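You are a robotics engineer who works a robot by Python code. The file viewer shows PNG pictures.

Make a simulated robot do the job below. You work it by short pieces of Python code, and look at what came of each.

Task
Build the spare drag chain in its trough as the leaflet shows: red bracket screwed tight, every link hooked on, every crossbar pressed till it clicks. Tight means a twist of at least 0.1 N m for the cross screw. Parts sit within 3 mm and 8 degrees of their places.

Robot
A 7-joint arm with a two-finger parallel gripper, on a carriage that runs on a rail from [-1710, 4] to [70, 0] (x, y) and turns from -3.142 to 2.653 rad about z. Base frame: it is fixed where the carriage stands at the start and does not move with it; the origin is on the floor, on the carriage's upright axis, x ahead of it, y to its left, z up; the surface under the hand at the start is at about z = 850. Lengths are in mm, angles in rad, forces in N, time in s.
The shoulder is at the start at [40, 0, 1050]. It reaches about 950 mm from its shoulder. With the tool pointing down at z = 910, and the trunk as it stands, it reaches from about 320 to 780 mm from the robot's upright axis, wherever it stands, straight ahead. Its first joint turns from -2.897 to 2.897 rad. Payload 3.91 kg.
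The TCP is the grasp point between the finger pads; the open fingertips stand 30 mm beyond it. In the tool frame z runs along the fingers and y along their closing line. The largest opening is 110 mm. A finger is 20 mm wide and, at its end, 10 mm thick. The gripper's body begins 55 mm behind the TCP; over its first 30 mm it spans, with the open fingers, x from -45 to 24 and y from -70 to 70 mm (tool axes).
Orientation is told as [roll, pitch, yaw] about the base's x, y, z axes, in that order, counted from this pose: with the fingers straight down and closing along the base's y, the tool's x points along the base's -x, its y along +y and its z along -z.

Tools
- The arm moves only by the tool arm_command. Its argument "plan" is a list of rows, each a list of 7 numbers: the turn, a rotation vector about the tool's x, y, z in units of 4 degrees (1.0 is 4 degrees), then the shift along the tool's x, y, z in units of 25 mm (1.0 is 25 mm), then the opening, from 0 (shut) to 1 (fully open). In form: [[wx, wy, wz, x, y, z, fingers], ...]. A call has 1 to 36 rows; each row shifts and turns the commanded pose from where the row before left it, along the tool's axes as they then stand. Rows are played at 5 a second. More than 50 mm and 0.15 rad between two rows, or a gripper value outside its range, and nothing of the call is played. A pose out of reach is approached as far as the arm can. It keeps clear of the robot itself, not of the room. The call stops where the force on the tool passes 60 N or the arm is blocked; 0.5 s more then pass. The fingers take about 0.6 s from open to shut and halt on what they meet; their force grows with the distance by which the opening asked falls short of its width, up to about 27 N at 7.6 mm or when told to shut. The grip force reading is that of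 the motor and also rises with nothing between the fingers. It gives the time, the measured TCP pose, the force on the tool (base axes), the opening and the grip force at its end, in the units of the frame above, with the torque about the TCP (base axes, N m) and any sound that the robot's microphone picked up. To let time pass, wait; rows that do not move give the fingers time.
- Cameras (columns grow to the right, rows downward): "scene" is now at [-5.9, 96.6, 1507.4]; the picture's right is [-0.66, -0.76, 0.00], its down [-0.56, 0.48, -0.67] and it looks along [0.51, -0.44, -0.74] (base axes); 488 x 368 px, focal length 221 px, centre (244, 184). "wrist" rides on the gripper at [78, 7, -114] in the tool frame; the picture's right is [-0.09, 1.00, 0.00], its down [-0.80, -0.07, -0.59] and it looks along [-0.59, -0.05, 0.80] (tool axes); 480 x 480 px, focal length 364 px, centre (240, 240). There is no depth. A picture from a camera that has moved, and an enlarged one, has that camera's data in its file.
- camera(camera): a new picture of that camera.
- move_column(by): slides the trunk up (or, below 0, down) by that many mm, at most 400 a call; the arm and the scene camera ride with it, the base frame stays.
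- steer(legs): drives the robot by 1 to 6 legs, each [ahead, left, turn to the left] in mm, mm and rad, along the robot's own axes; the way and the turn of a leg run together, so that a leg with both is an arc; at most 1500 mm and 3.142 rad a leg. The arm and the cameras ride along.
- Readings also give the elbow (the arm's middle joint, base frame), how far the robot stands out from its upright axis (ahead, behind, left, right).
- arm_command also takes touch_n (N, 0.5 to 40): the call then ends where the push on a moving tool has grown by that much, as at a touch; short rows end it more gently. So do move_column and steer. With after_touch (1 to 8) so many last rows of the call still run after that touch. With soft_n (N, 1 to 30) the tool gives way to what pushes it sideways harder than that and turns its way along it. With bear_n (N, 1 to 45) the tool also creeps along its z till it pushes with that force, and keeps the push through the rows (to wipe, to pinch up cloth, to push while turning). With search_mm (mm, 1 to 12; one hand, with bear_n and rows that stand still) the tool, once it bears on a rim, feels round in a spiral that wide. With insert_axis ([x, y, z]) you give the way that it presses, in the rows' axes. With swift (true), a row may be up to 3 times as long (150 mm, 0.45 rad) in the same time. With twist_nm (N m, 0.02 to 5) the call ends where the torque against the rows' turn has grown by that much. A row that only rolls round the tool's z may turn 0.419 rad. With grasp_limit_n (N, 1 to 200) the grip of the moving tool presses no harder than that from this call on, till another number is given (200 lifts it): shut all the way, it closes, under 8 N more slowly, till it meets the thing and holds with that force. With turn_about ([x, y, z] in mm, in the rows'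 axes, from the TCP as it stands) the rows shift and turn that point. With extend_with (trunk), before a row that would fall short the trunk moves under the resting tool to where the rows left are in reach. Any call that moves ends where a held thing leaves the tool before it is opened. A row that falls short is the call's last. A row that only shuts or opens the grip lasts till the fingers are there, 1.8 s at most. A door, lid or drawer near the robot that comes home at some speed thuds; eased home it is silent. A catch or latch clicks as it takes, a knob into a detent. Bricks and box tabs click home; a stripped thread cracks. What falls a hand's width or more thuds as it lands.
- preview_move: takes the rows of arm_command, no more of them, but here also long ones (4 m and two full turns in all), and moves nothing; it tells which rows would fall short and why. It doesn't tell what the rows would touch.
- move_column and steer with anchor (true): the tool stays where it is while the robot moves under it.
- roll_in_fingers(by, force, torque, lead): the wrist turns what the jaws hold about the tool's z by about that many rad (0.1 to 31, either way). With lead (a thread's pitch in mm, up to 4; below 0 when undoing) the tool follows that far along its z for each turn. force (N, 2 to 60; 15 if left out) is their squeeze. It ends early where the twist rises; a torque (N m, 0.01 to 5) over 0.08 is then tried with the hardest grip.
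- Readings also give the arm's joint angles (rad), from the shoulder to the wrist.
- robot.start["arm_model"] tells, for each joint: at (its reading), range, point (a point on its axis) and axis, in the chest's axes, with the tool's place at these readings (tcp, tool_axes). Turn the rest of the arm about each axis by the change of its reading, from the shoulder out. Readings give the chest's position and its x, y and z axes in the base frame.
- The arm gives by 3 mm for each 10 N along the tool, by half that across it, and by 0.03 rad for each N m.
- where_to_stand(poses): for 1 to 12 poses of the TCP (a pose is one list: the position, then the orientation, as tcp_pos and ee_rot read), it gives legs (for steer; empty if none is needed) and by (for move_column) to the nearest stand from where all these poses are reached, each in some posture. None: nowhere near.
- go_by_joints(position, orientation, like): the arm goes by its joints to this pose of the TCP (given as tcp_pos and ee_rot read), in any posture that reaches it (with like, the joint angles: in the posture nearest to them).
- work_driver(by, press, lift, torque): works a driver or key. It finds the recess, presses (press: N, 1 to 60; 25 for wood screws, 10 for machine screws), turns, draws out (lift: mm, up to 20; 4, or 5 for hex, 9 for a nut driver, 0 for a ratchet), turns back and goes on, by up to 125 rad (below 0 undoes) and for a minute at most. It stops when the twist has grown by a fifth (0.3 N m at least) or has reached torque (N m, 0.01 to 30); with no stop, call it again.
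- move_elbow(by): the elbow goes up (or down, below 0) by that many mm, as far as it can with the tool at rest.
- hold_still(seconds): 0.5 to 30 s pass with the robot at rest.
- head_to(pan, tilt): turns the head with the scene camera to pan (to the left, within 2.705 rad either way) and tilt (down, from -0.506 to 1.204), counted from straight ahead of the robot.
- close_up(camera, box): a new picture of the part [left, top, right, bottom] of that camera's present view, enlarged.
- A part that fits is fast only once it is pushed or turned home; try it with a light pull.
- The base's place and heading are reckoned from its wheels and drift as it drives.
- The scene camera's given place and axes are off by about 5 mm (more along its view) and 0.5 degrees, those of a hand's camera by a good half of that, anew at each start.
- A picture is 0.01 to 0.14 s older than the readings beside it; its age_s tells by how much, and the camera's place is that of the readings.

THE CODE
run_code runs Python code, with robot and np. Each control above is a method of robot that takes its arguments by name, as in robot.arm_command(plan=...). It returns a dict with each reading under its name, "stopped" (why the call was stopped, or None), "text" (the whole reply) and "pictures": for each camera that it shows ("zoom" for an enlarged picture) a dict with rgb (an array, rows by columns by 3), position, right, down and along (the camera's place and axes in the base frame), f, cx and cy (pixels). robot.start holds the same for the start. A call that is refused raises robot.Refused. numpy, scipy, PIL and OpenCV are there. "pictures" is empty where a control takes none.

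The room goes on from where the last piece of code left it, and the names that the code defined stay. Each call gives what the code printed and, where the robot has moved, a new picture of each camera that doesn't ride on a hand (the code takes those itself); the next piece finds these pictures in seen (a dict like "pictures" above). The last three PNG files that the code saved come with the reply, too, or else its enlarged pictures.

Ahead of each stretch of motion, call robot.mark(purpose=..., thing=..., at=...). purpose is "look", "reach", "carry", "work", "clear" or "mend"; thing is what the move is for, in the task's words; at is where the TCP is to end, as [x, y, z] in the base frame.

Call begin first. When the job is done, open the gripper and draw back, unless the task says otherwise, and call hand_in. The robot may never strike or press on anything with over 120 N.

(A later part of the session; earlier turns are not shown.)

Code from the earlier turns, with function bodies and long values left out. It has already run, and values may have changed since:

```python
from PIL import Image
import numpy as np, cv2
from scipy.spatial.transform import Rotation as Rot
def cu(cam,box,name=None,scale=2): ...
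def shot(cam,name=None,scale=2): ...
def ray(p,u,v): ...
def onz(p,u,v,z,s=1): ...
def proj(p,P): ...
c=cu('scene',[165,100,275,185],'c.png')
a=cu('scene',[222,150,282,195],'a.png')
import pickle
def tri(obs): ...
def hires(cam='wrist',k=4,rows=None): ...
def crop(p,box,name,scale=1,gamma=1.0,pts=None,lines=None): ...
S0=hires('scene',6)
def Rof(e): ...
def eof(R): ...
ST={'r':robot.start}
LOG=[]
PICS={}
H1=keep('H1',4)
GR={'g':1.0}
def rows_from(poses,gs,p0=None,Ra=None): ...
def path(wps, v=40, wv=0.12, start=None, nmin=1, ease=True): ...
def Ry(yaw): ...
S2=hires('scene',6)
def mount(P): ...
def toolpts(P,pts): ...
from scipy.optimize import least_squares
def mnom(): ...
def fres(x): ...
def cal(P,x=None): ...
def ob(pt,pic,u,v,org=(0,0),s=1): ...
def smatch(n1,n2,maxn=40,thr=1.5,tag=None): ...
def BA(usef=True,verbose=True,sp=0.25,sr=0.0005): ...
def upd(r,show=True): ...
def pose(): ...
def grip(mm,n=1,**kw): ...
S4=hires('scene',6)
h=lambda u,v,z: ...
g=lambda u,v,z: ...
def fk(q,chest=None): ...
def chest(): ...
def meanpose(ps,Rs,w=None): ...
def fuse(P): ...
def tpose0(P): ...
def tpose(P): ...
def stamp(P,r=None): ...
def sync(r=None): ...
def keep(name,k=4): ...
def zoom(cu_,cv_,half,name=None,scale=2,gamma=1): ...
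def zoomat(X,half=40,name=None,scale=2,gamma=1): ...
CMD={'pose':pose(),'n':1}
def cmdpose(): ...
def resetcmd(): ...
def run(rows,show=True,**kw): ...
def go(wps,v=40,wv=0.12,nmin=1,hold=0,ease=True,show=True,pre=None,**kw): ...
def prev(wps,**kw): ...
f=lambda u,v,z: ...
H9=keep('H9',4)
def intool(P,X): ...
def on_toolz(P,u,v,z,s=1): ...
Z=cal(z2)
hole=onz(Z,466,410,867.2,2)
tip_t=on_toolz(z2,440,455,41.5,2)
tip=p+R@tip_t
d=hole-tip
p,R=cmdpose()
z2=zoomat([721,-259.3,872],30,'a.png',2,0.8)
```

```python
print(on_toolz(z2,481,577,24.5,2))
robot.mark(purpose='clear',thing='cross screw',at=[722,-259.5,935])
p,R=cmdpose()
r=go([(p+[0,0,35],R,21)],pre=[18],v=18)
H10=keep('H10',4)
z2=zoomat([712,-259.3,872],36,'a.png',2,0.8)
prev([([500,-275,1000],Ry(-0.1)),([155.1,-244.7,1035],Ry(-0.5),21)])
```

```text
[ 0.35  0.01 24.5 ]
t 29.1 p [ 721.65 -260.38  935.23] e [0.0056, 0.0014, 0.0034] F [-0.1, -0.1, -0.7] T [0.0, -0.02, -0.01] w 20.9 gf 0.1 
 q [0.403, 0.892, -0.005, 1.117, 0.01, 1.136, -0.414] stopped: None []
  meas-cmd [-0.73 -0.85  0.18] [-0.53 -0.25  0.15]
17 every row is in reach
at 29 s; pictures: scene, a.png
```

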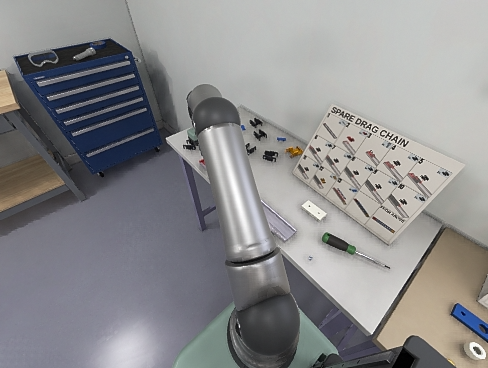

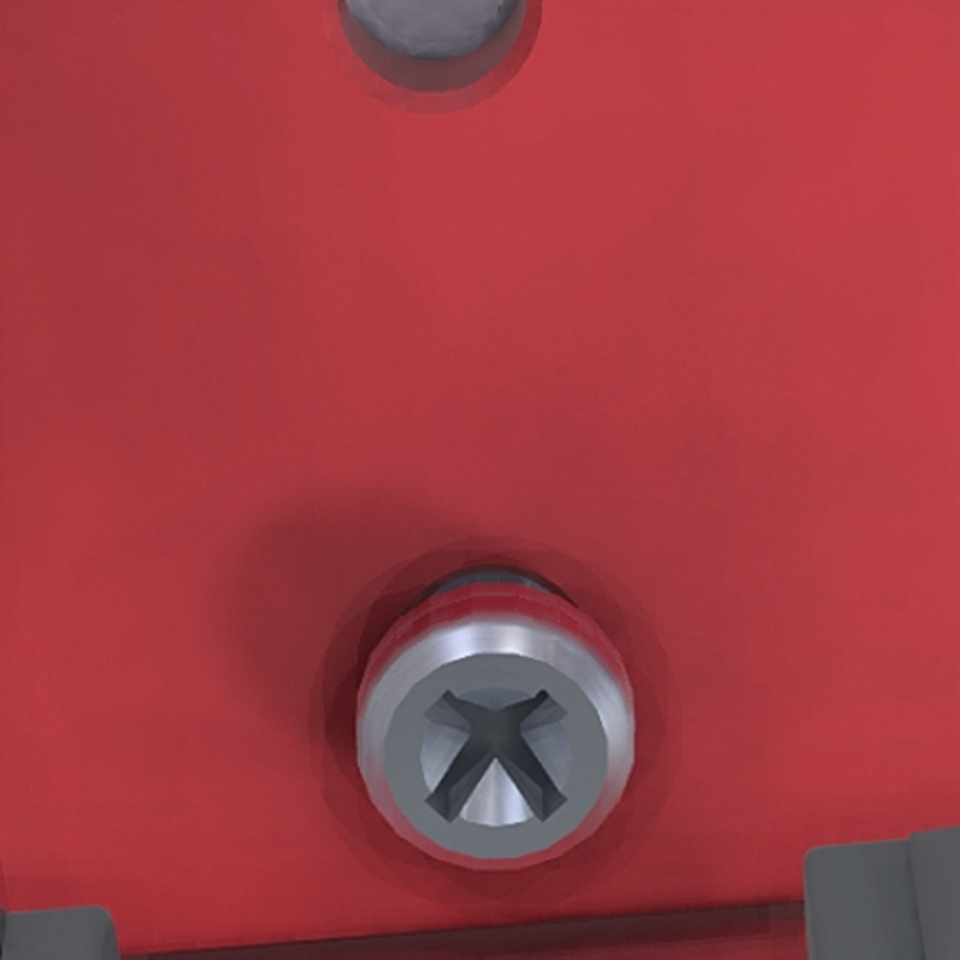

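```python
Z=cal(z2);print(onz(Z,496,755,875.5,2))
robot.mark(purpose='reach',thing='cross screw',at=[155.1,-244.7,892.7])
r=go([([500,-275,1000],Ry(-0.1)),([155.1,-244.7,1035],Ry(-0.5),21)],v=45)
H11=keep('H11',4)
p,R=cmdpose()
r=upd(robot.move_column(by=-110)); print(r['trunk travel left (down, up)'],r['chest position'])
CMD['pose']=(p+[0,0,-110],R); print(pose()[0]-CMD['pose'][0])
H12=keep('H12',4)
z1=zoomat([155.1,-244.7,862],30,'a.png',2,0.8)
crop(H11,[0,0,1920,1300],'b.png',0.6)
```

```text
[ 721.71 -259.55  875.5 ]
t 32.6 p [ 154.51 -241.57 1035.2 ] e [-0.0031, -0.0062, -0.5018] F [-0.4, -0.1, 0.6] T [-0.01, -0.03, 0.0] w 20.9 gf 0.0 
 q [0.901, -0.307, -0.428, 2.489, -0.154, 0.934, -0.719] stopped: None []
  meas-cmd [-0.59  3.13  0.2 ] [-5.72 -3.97 -1.83]
t 34.6 p [ 155.21 -242.49  924.98] e [-0.0029, -0.004, -0.5026] F [-0.5, -0.1, 0.2] T [0.01, 0.0, -0.01] w 20.9 gf 0.1 
 q [0.929, -0.298, -0.403, 2.487, -0.143, 0.93, -0.728] stopped: None []
[-385.0, 205.0] [74.1, 0.2, 940.6]
[ 0.31  1.17 -0.09]
at 35 s; pictures: scene, a.png, b.png
```

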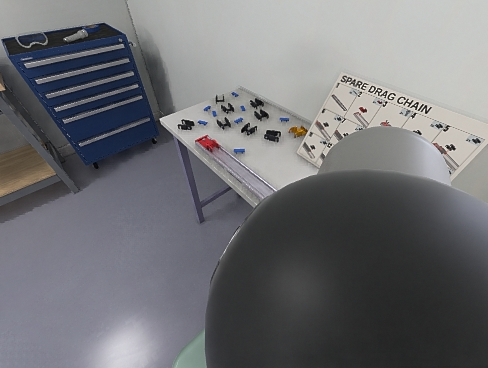

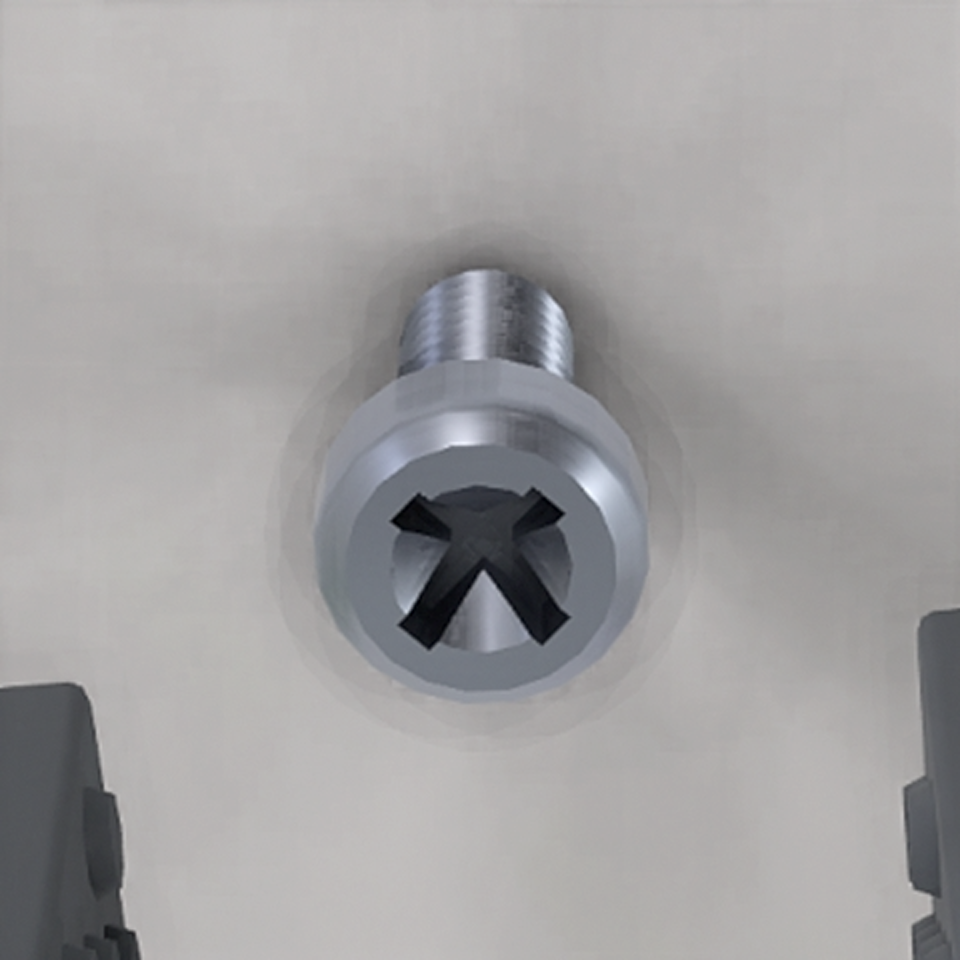

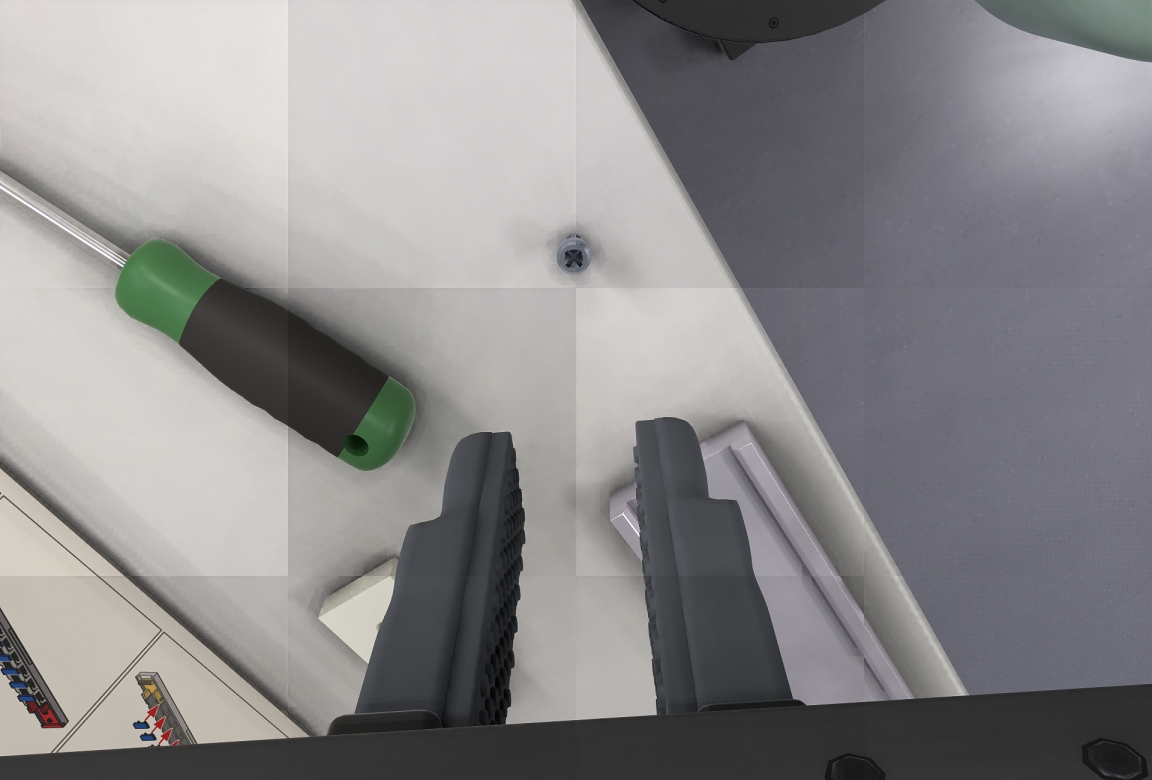

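```python
S12=hires('scene',6)
Z=cal(z1)
print(onz(Z,481,568,868.5,2),onz(Z,486,349,851.5,2),tri([(Z,481/2,568/2),(cal(H11),573.5/.6,258/.6)]))
sp=onz(Z,481,568,868.5,2)
prev([([sp[0],sp[1],893],Ry(-0.5),17)],v=14)
```

```text
[ 155.12 -244.61  868.5 ] [ 155.28 -244.68  851.5 ] (array([ 154.82, -244.05,  869.66]), [0.28, 0.28])
5 every row is in reach
at 35 s; pictures: scene, 436_zoom.png, 437_zoom.png, 438_zoom.png
```

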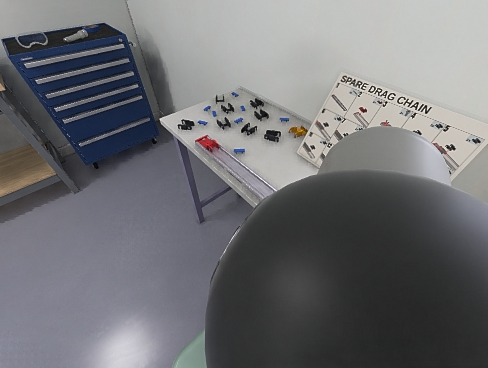

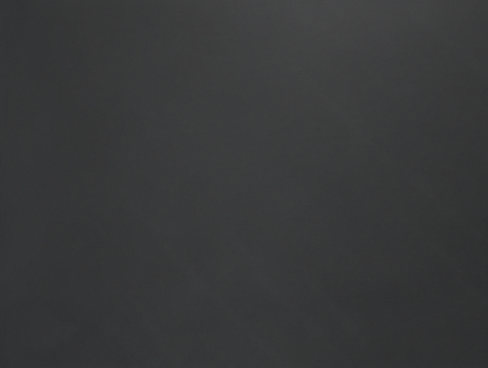

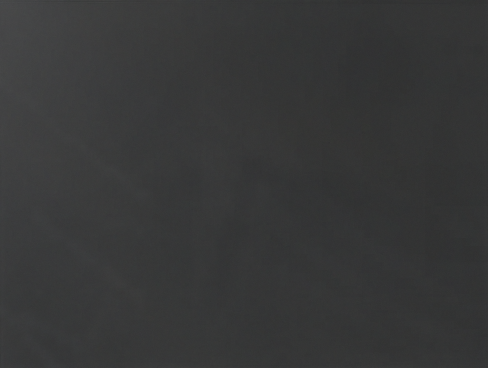

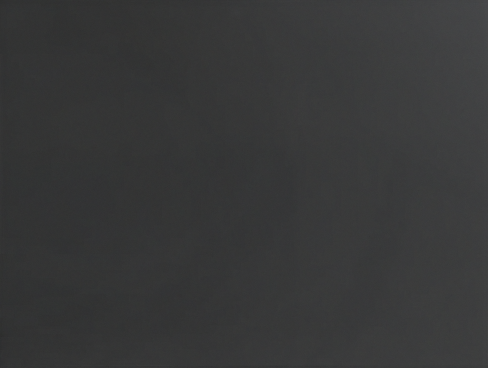

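```python
resetcmd()
r=go([([155.1,-244.6,893.2],Ry(-0.5),17)],v=14)
z1=zoomat([155.1,-244.6,864],40,'a.png',2,0.8)
print(proj(cal(z1),[155.1,-244.6,868.5])*2, proj(cal(z1),pose()[0]+pose()[1]@[0,0,24.5])*2)
```

```text
t 35.9 p [ 154.75 -244.61  893.18] e [-0.0005, 0.0064, -0.5026] F [0.0, -1.2, -0.2] T [-0.02, 0.01, 0.03] w 17.9 gf 0.0 
 q [0.92, -0.218, -0.435, 2.532, -0.133, 0.815, -0.752] stopped: None []
  meas-cmd [-0.35 -0.01 -0.02] [ 2.63  5.84 -2.56]
[480.57 541.44] [474.21 533.4 ]
at 36 s; pictures: scene, a.png
```

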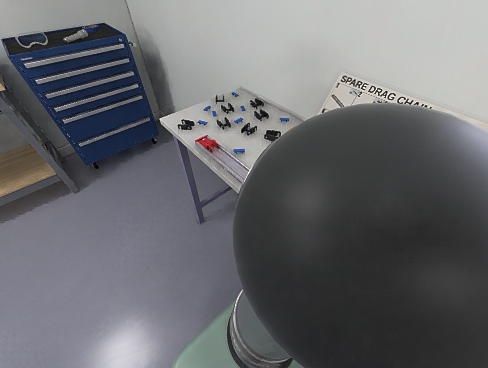

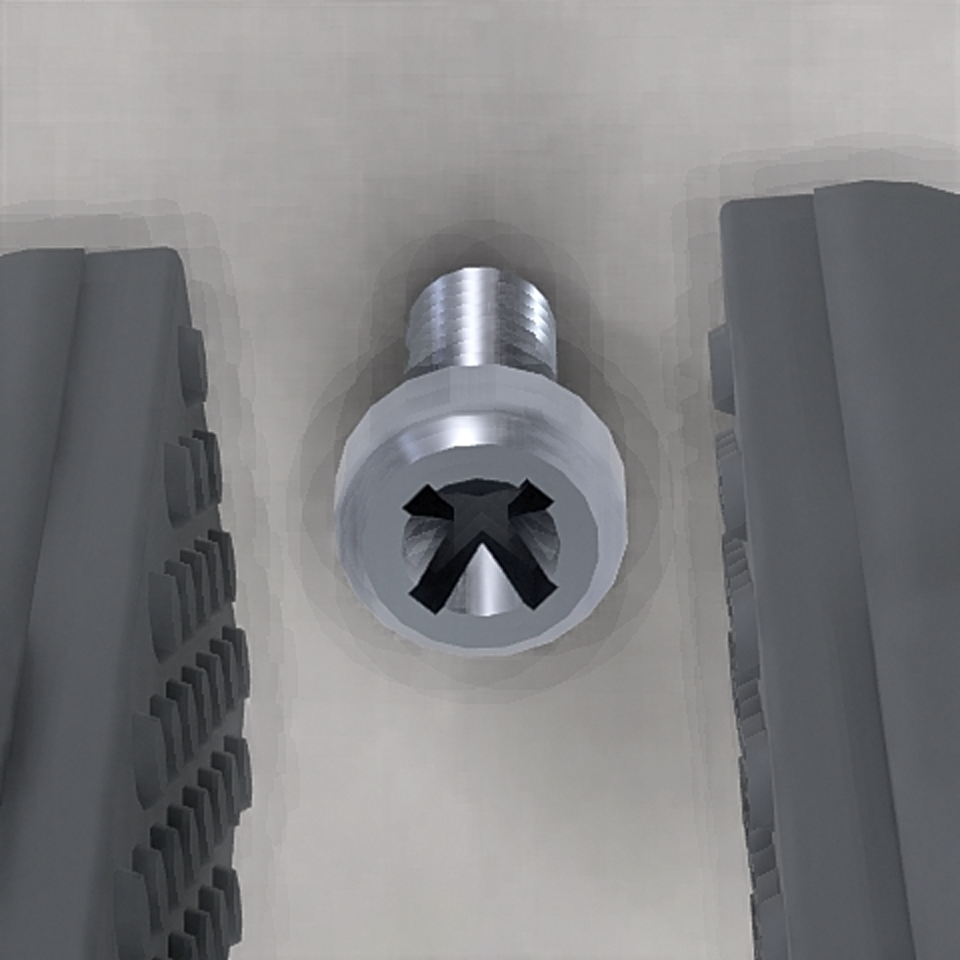

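```python
r=grip(0,2,grasp_limit_n=14)
robot.mark(purpose='carry',thing='cross screw',at=[695.9,-259.4,900])
p,R=cmdpose()
r=upd(robot.move_column(by=110)); print(r['trunk travel left (down, up)'],r['chest position'])
resetcmd()
r=go([([400,-255,985],Ry(-0.25)),([670,-259.4,945],Ry(0)),([695.7,-259.5,920],Ry(0))],v=45)
z2=zoomat([696,-259.3,874],30,'a.png',2,0.8)
```

```text
t 36.9 p [ 154.63 -244.35  893.31] e [-0.0001, 0.0069, -0.5025] F [0.8, 0.5, 0.2] T [-0.01, 0.03, 0.0] w 10.2 gf 14.5 
 q [0.92, -0.218, -0.435, 2.532, -0.133, 0.817, -0.752] stopped: None ['mean force: [0.16, 0.21, 0.54]']
  meas-cmd [-0.29  0.26  0.12] [ 1.92  3.14 -1.26]
t 38.8 p [ 154.48 -245.07 1002.02] e [-0.0001, 0.0075, -0.5016] F [-0.5, 0.3, 0.0] T [0.0, -0.01, -0.01] w 10.2 gf 15.1 
 q [0.918, -0.218, -0.436, 2.532, -0.133, 0.817, -0.752] stopped: None []
[-495.0, 95.0] [74.0, -0.1, 1049.8]
t 42.3 p [ 697.52 -258.36  925.77] e [-0.0001, -0.0029, 0.001] F [-0.7, 0.6, 0.5] T [-0.01, -0.01, -0.01] w 10.2 gf 14.8 
 q [0.403, 0.833, -0.024, 1.262, 0.021, 1.047, -0.431] stopped: None []
  meas-cmd [1.82 1.14 5.77] [-0.11 -2.87  0.96]
at 42 s; pictures: scene, a.png
```

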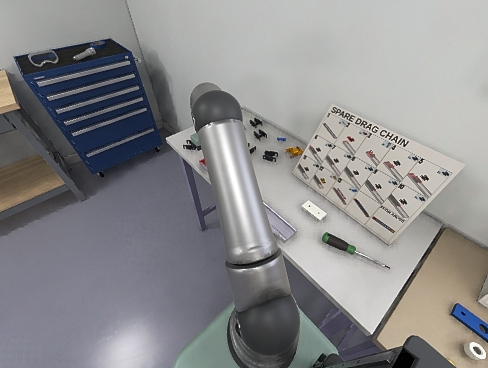

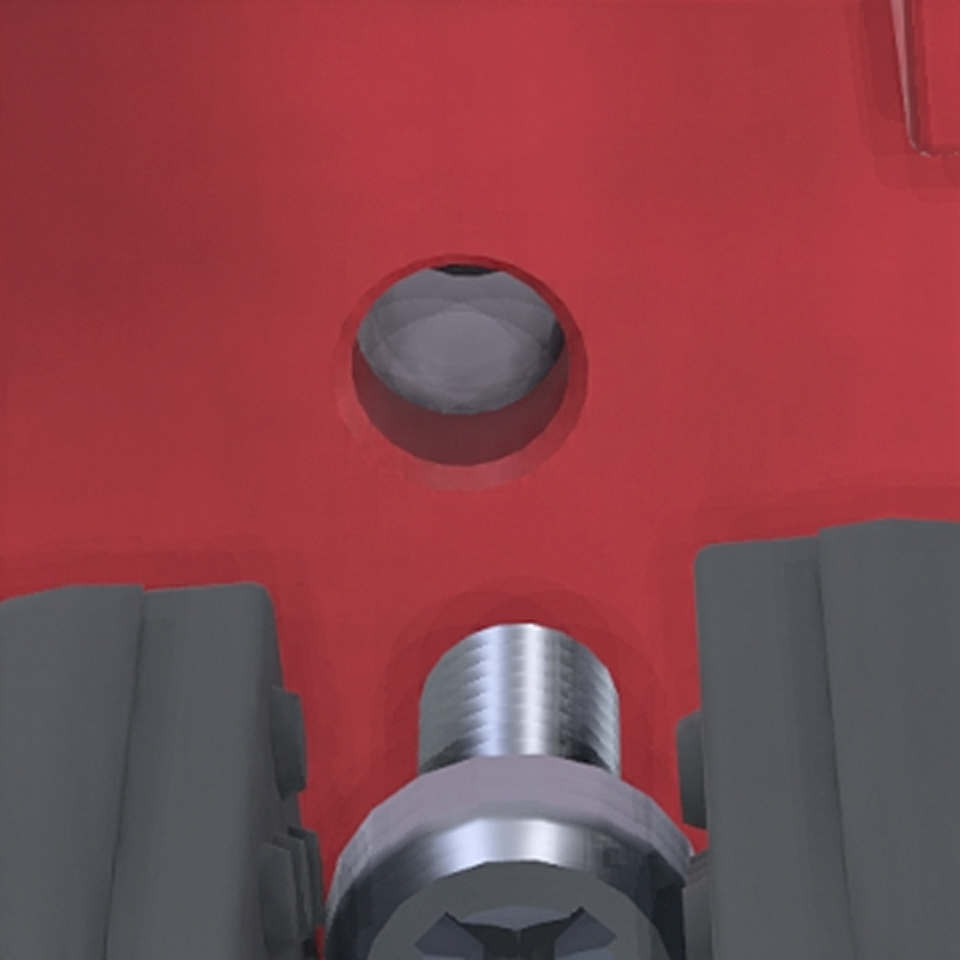

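```python
def skew(v): return np.array([[0,-v[2],v[1]],[v[2],0,-v[0]],[-v[1],v[0],0]])
def resetcmd(sp=0.8,sr=0.004): CMD['pose']=pose();CMD['P']=np.diag([sp**2]*3+[sr**2]*3)
def kupd(p,R,P,show=True):
    pm,Rm=pose(); F=np.linalg.norm(ST['r']['ft_force']); F=max(0,F-2)
    z=np.r_[pm-p,Rot.from_matrix(Rm@R.T).as_rotvec()]
    if show: print('  meas-cmd',z[:3],z[3:]*1000)
    Rr=np.diag([0.7**2+(0.3*F)**2]*3+[0.004**2+(0.002*F)**2]*3)
    S=P+Rr
    if z@np.linalg.solve(S,z)>40: P=P+np.diag(z**2); S=P+Rr
    K=P@np.linalg.inv(S); d=K@z
    CMD['pose']=(p+d[:3],Rot.from_rotvec(d[3:]).as_matrix()@R); CMD['P']=(np.eye(6)-K)@P
def run(rows,show=True,**kw):
    for i in range(0,len(rows),36):
        part=rows[i:i+36]
        r=upd(robot.arm_command(plan=part,**kw),show)
        GR['g']=part[-1][6]
        p,R=cmdpose();p0=p.copy();tr=[(p,R)]
        for w in part:
            p=p+R@np.array(w[3:6])*25; R=R@Rot.from_rotvec(np.radians(np.array(w[:3])*4)).as_matrix();tr.append((p,R))
        pm,Rm=pose(); P=CMD['P'].copy()
        if any(k in kw for k in('bear_n','soft_n','turn_about','after_touch')): resetcmd(1.5,0.005)
        else:
            if r['stopped']:
                best=None
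                for (a_,Ra),(b_,Rb_) in zip(tr[:-1],tr[1:]):
                    L=np.linalg.norm(b_-a_)
                    if L<1e-6: continue
                    t=np.clip((pm-a_)@(b_-a_)/L**2,0,1); q=a_+t*(b_-a_); e=np.linalg.norm(q-pm)
                    if best is None or e<best[0]: best=(e,q,Ra@Rot.from_rotvec(t*Rot.from_matrix(Ra.T@Rb_).as_rotvec()).as_matrix(),(b_-a_)/L)
                if best is not None:
                    _,p,R,u=best; P[:3,:3]+=np.outer(u,u)*4
            A=np.eye(6);A[:3,3:]=-skew(p-p0)
            P=A@P@A.T+np.diag([0.05**2]*3+[0.0001**2]*3)
            kupd(p,R,P,show)
        if r['stopped']: break
    return r
def upd(r,show=True):
    ST['r']=r; LOG.append({k:v for k,v in r.items() if k!='pictures'}); sync(r)
    if show:
        known=('time_s','tcp_pos','ee_rot','ft_force','torque','width','gripper_force','joint angles','elbow','trunk travel','robot x','stands out','chest','head pan','joints allow','stopped in row')
        ex=[l for l in r['text'].split('\n') if not l.startswith(known)]
        p,R=ST['pose']
        print('t',r['time_s'],'p',p.round(2),'e',[round(float(x),3) for x in eof(R)],'F',r['ft_force'],'T',r['torque'],'w',r['width'],'gf',r['gripper_force'],'\n  q',r['joint angles'],'STOP:',r['stopped'] and r['stopped'][:90],ex)
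    return r
resetcmd()
Z=cal(z2);p,R=pose()
hole=onz(Z,461,371,867.2,2); tip_t=on_toolz(z2,521,716,41.7,2); tip=p+R@tip_t
print(hole,tip_t,tip)
d=hole-tip;d[2]+=1.5
p,R=cmdpose()
r=go([(p+d,R)],v=6,ease=False)
z2=zoomat([696,-259.3,872],30,'a.png',2,0.8)
```

```text
[ 695.46 -259.86  867.2 ] [-1.23  0.08 41.7 ] [ 698.86 -258.28  884.07]
t 43.3 p [ 693.79 -260.1   909.15] e [-0.0, -0.005, -0.0] F [-0.1, 0.1, -0.3] T [0.0, 0.02, -0.02] w 10.2 gf 15.0 
  q [0.41, 0.845, -0.023, 1.286, 0.023, 1.007, -0.436] STOP: None []
  meas-cmd [-0.33 -0.16 -1.24] [-0.06 -1.73 -1.37]
at 43 s; pictures: scene, a.png
```

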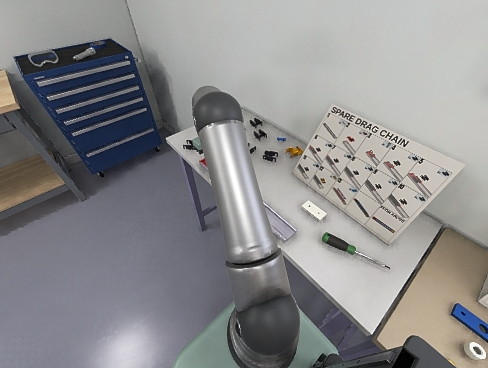

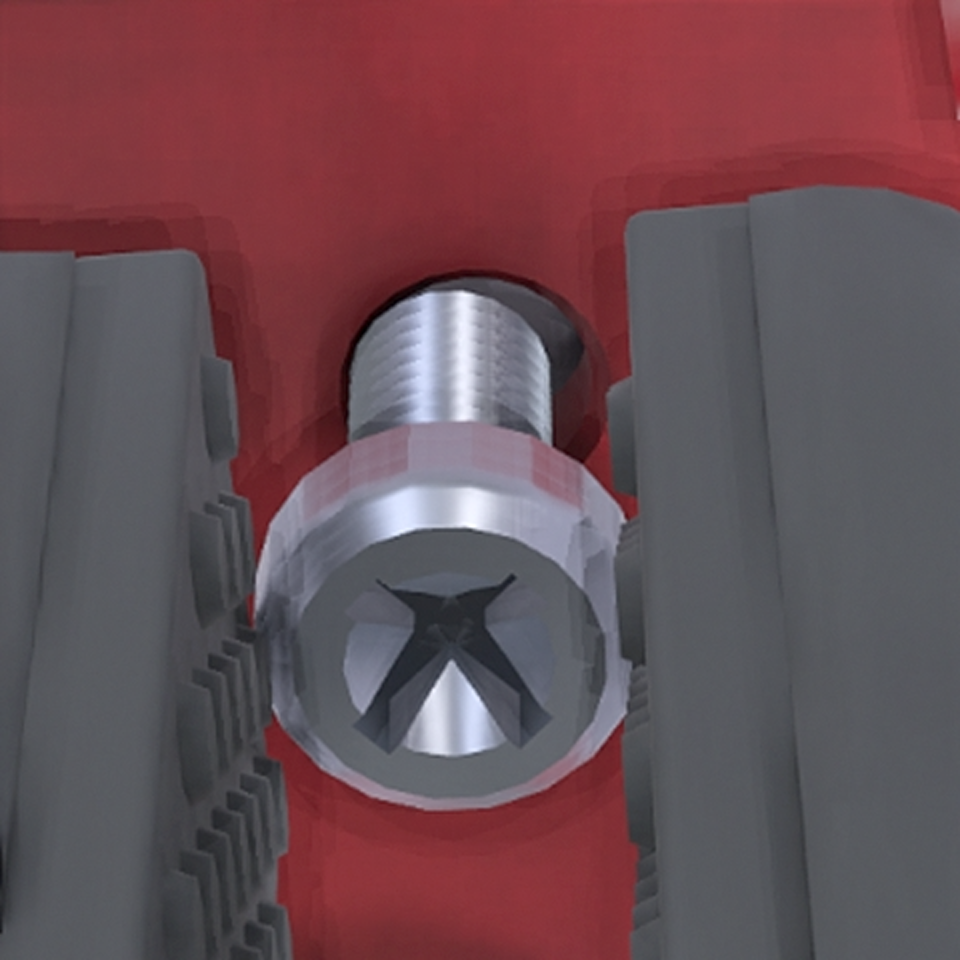

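```python
Z=cal(z2);p,R=pose()
hole=onz(Z,474,388,867.2,2); tip_t=on_toolz(z2,450,383,41.7,2); tip=p+R@tip_t
print(hole,tip_t,tip)
d=hole-tip;d[2]=0
p,R=cmdpose()
r=go([(p+d+[0,0,-0.3],R),(p+d+[0,0,-11],R)],v=1.5,ease=False,touch_n=2.5)
z2=zoomat([696,-259.3,872],30,'a.png',2,0.8)
```

```text
[ 695.57 -259.4   867.2 ] [-1.21  0.02 41.7 ] [ 695.19 -260.09  867.46]
t 45.6 p [ 694.52 -259.25  900.37] e [0.0, -0.003, 0.0] F [0.2, -0.7, -1.3] T [0.04, 0.01, 0.0] w 10.2 gf 14.7 
  q [0.408, 0.857, -0.023, 1.29, 0.023, 0.993, -0.435] STOP: stopped in row 8: the force on the tool changed by as much as was asked; the commanded pos []
  meas-cmd [0.21 0.09 0.  ] [ 0.35  0.35 -0.18]
at 46 s; pictures: scene, a.png
```

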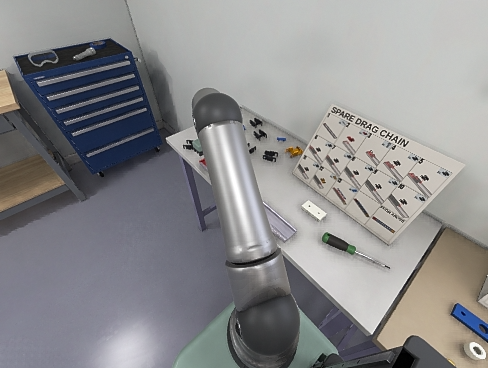

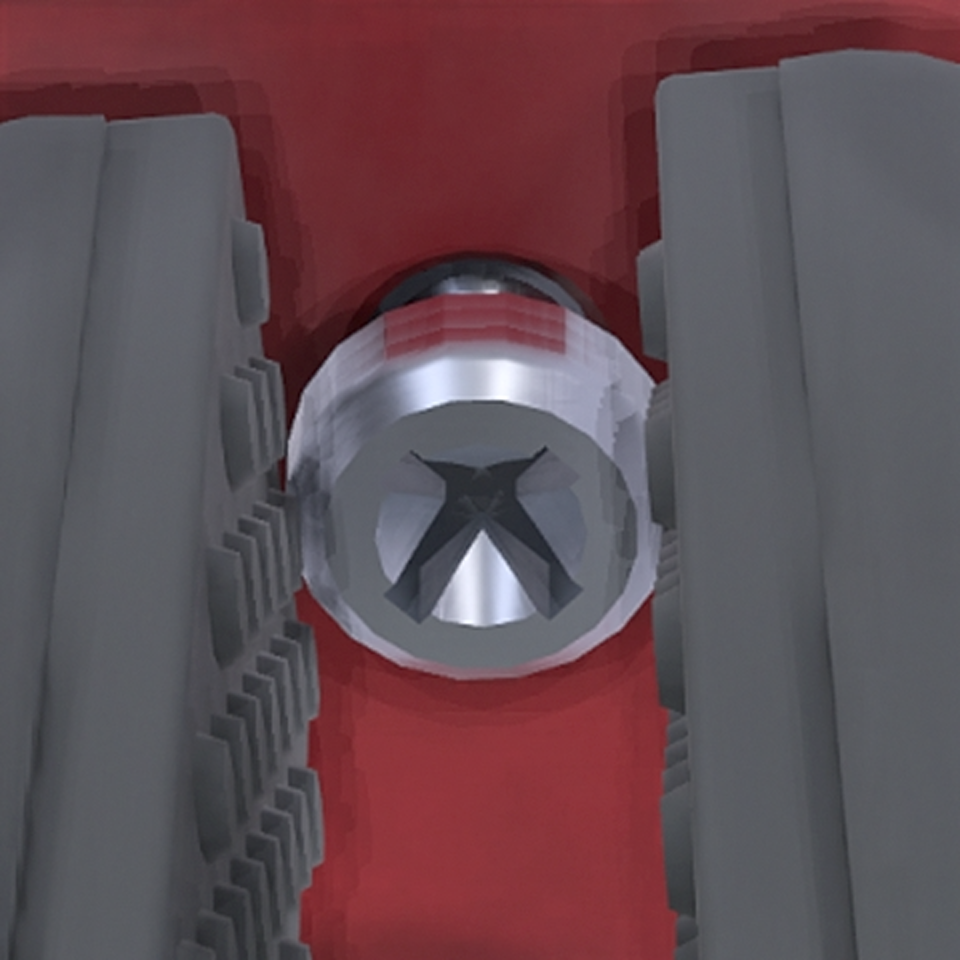

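```python
robot.mark(purpose='clear',thing='cross screw',at=[694.5,-259.3,940])
p,R=cmdpose()
r=go([(p+[0,0,40],R,30)],pre=[18],v=18)
H13=keep('H13',4)
crop(H13,[700,450,1300,1000],'a.png',1.8,0.8)
crop(H11,[0,250,750,850],'b.png',1.8,0.8)
crop(S4,[1900,1360,2380,1640],'c.png',2.8,0.8)
pickle.dump((PICS,S0,S2,S4,S12),open('pics.pkl','wb'))
```

```text
t 47.7 p [ 693.58 -258.47  941.25] e [-0.002, -0.006, 0.0] F [-0.3, 0.0, 0.7] T [-0.01, -0.01, 0.02] w 30.1 gf 0.0 
  q [0.407, 0.801, -0.024, 1.272, 0.021, 1.063, -0.433] STOP: None []
  meas-cmd [-0.8   0.84  0.88] [-1.76 -2.41 -0.21]
at 48 s; pictures: scene, a.png, b.png, c.png
```

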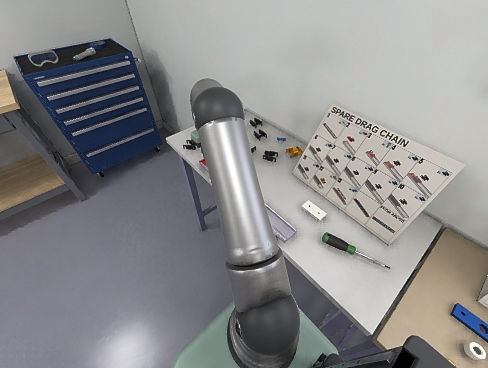

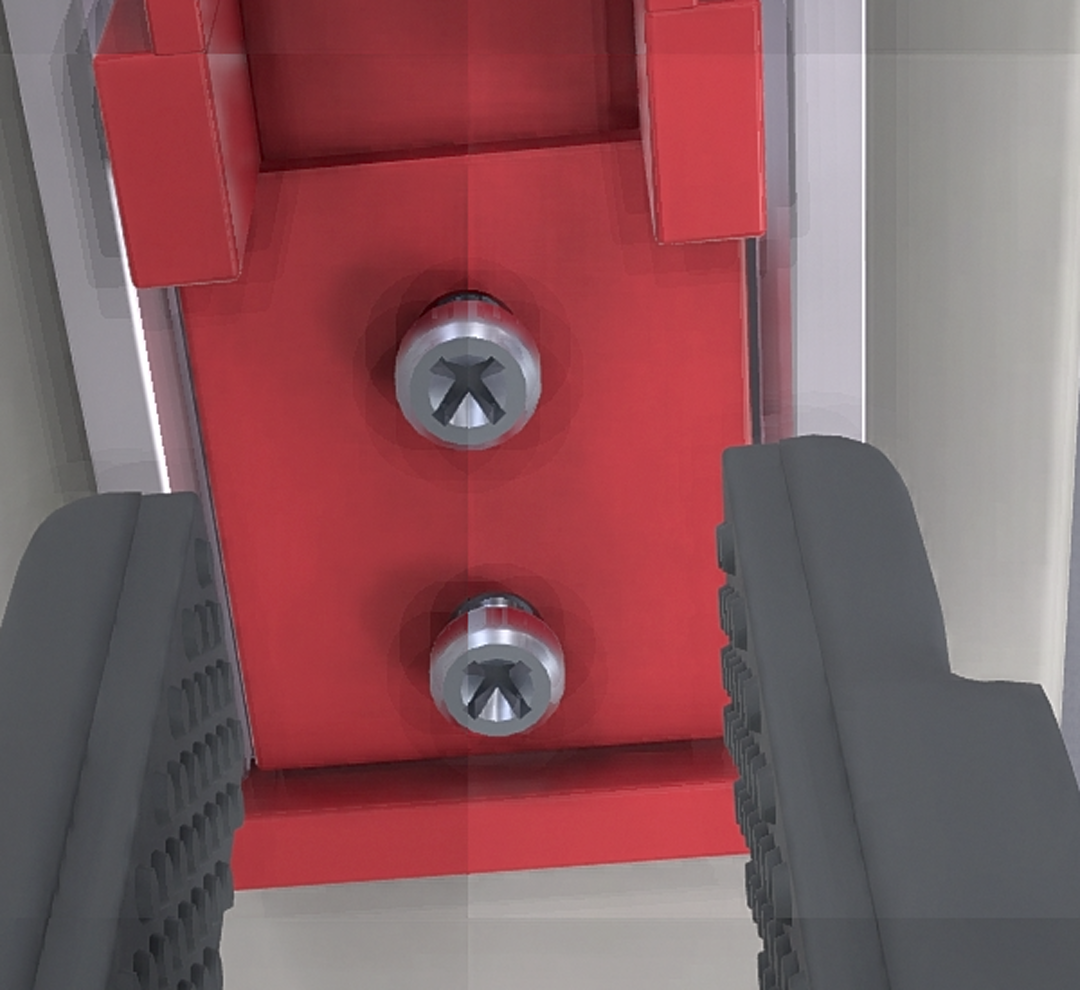

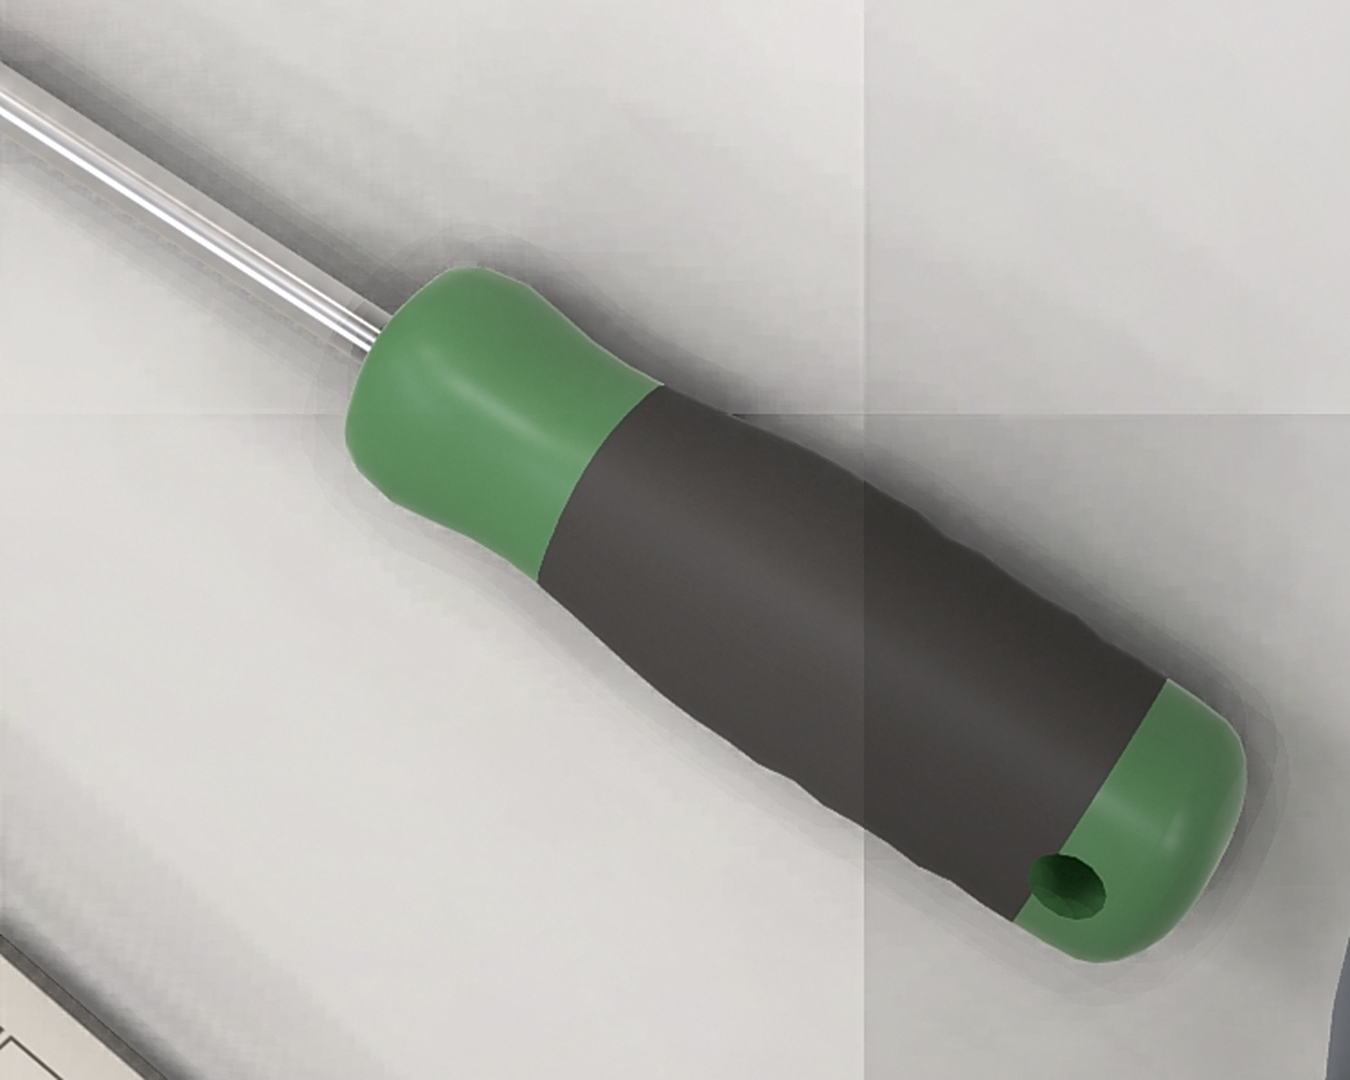

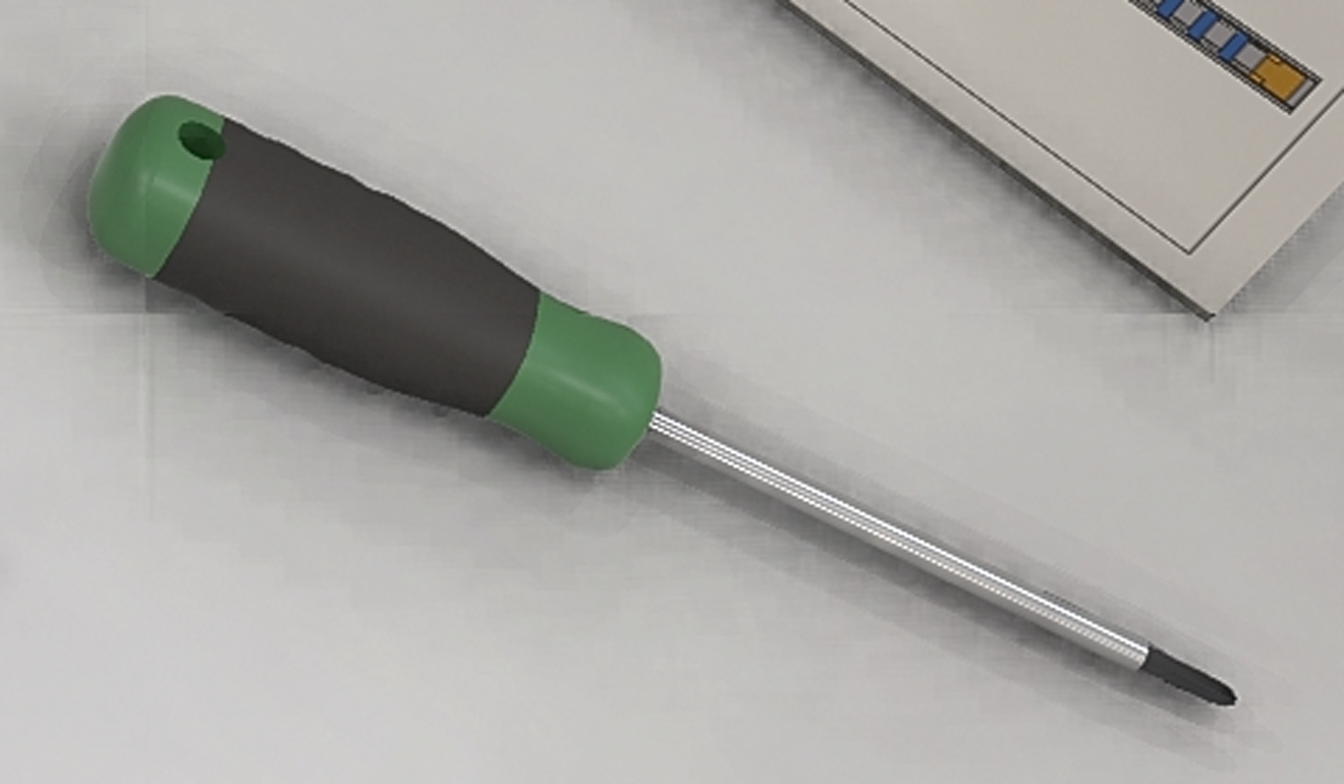

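```python
Q=cal(H13); SC2=onz(Q,700+469/1.8,450+391/1.8,875.7); SC1=onz(Q,700+498/1.8,450+689/1.8,875.7); print(SC2,SC1)
blk=[tri([(cal(H9),*(np.array(u)/.6)),(cal(H1),*(np.array(v)/.6))]) for u,v in [((42,42),(567,175)),((270,446),(583,358)),((437,399),(668,351))]];print(blk)
SP=[(c,300/2,466/2,[721.7,-259.4,863.2]),(c,327/2,490/2,[695.7,-259.4,863.2]),
 (a,438/2,336/2,[494.2,-364.45,855.4]),(a,477/2,402/2,[469.9,-355.9,855.2]),(a,348/2,328/2,[512.1,-348.3,855.4]),(a,498/2,289/2,[497.7,-388.4,855.6]),(a,602/2,402/2,[434.5,-366.2,874.3]),
 (S4,1815+300/6,1500+265/6,[155.1,-244.6,868.5]),(S4,1720+325/6,1380+62/6,[244.5,-281.2,863]),
 (S2,1800+77/1.5,1150+77/1.5,blk[1][0]),(S2,1800+241/1.5,1150+199/1.5,blk[0][0]),
 (S4,1450+663/2.2,680+793/2.2,[439.2,-488.5,855.6]),(S4,1450+694/2.2,680+786/2.2,[429.9,-491.4,862])]
def scal(P,x=None):
    x=SCAL if x is None else x
    Rr=Rot.from_rotvec(x[3:]).as_matrix();Q=dict(P);Q['position']=np.array(P['position'])+x[:3]
    for k in('right','down','along'): Q[k]=Rr@np.array(P[k])
    return Q
def sres(x): return np.r_[np.concatenate([(proj(scal(P,x),X_)-[u,v])/P['f']*1326 for P,u,v,X_ in SP]),x[:3]/5,x[3:]/0.009]
s_=least_squares(sres,np.zeros(6));SCAL=s_.x;print(SCAL[:3],SCAL[3:]*57.3,s_.fun)
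# driver
A_=scal(S4);B_=cal(H11)
print('hole',tri([(A_,1900+202/2.8,1360+140/2.8),(B_,1067/1.8,250+886/1.8)]))
print('rear ring',tri([(A_,1900+189/2.8,1360+197/2.8),(B_,1090/1.8,250+800/1.8)]))
print('front ring',tri([(A_,1900+515/2.8,1360+353/2.8),(B_,601/1.8,250+483/1.8)]))
for z in (852,856,860,866): print(z,'tip',onz(A_,1900+1237/2.8,1360+700/2.8,z),tri([(A_,1900+1237/2.8,1360+700/2.8),(scal(S0),367*6,251*6)]) if z==852 else '')
print('shank',[onz(B_,u/1.8,250+v/1.8,866) for u,v in [(0,92),(377,335),(1222,872)]])
print('dia',np.linalg.norm(onz(B_,1168/1.8,250+679/1.8,866)-onz(B_,1013/1.8,250+921/1.8,866)),np.linalg.norm(onz(B_,870/1.8,250+485/1.8,866)-onz(B_,715/1.8,250+731/1.8,866)))
crop(S0,[2100,1420,2300,1560],'a.png',4)
```

```text
[ 695.82 -259.05  875.7 ] [ 721.73 -259.07  875.7 ]
[(array([ 218.69, -416.68,  867.15]), [0.27, 0.27]), (array([ 297.82, -416.76,  867.22]), [0.12, 0.12]), (array([ 297.63, -377.38,  867.83]), [0.05, 0.05])]
[-2.92 -1.45  1.06] [-0.06 -0.42  0.09] [ 0.67 -0.54  1.02 -0.37 -0.    0.19 -0.33 -0.14 -0.54  0.34 -0.49 -0.42
  0.59  0.58  0.85  0.94 -0.48 -0.19  0.55  0.18  0.13 -0.84 -1.23 -0.86
 -0.88  0.88 -0.58 -0.29  0.21 -0.13 -0.81  0.17]
hole (array([ 161.97, -337.49,  885.03]), [0.4, 0.4])
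rear ring (array([ 158.51, -334.06,  872.77]), [0.19, 0.19])
front ring (array([ 100.92, -350.79,  875.01]), [0.23, 0.23])
852 tip [ -18.15 -404.32  852.  ] (array([ -19.66, -413.1 ,  840.05]), [0.26, 0.26])
856 tip [ -17.64 -401.28  856.  ] 
860 tip [ -17.13 -398.24  860.  ] 
866 tip [ -16.36 -393.67  866.  ] 
shank [array([  40.48, -375.23,  866.  ]), array([  77.44, -363.32,  866.  ]), array([ 176.13, -330.6 ,  866.  ])]
dia 39.018508023498356 37.64412060304182
at 48 s; pictures: a.png
```

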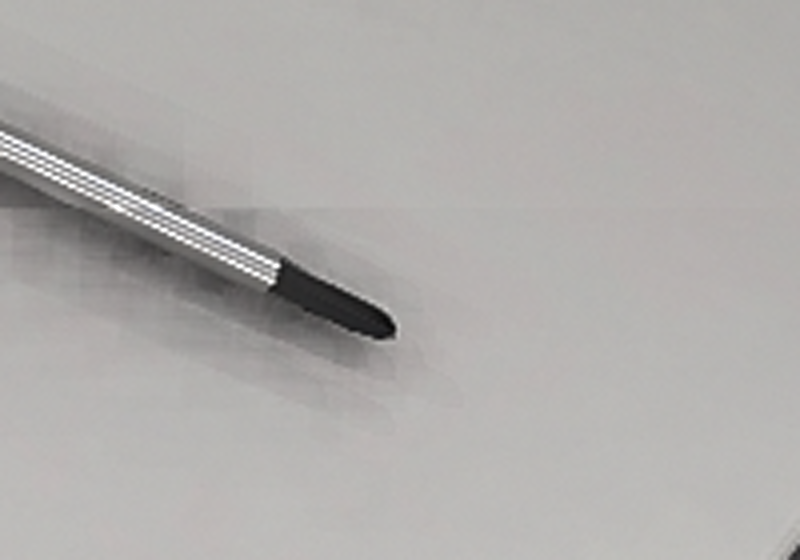

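```python
print('tip',tri([(A_,1900+1237/2.8,1360+700/2.8),(scal(S0),2100+397/4,1420+332/4)]))
def rect(Q,x0,x1,y0,y1,z,s=2,name=None,grid=50,gamma=0.7):
    # top view: picture right = +x, up = +y
    xs=x0+(np.arange(int((x1-x0)*s))+.5)/s; ys=y1-(np.arange(int((y1-y0)*s))+.5)/s
    Xg,Yg=np.meshgrid(xs,ys); uv=proj(Q,np.stack([Xg,Yg,np.full_like(Xg,z)],-1))-.5
    im=cv2.remap(Q['rgb'],uv[...,0].astype(np.float32),uv[...,1].astype(np.float32),cv2.INTER_CUBIC)
    im=(255*(im/255.)**gamma).astype(np.uint8)
    if grid:
        for x in range(int(np.ceil(x0/grid)*grid),int(x1),grid):
            cv2.line(im,(int((x-x0)*s),0),(int((x-x0)*s),im.shape[0]),(0,200,0),1);cv2.putText(im,str(x),(int((x-x0)*s)+2,12),0,0.45,(0,90,0),1)
        for y in range(int(np.ceil(y0/grid)*grid),int(y1),grid):
            cv2.line(im,(0,int((y1-y)*s)),(im.shape[1],int((y1-y)*s)),(0,200,0),1);cv2.putText(im,str(y),(2,int((y1-y)*s)-2),0,0.45,(0,90,0),1)
    if name: Image.fromarray(im).save(name)
    return im
rect(scal(S12),440,1020,-720,-190,863,2,'a.png')
crop(S12,[1020,520,1900,960],'b.png',1.7,0.7)
```

```text
tip (array([ -17.61, -401.07,  856.18]), [0.06, 0.06])
at 48 s; pictures: a.png, b.png
```

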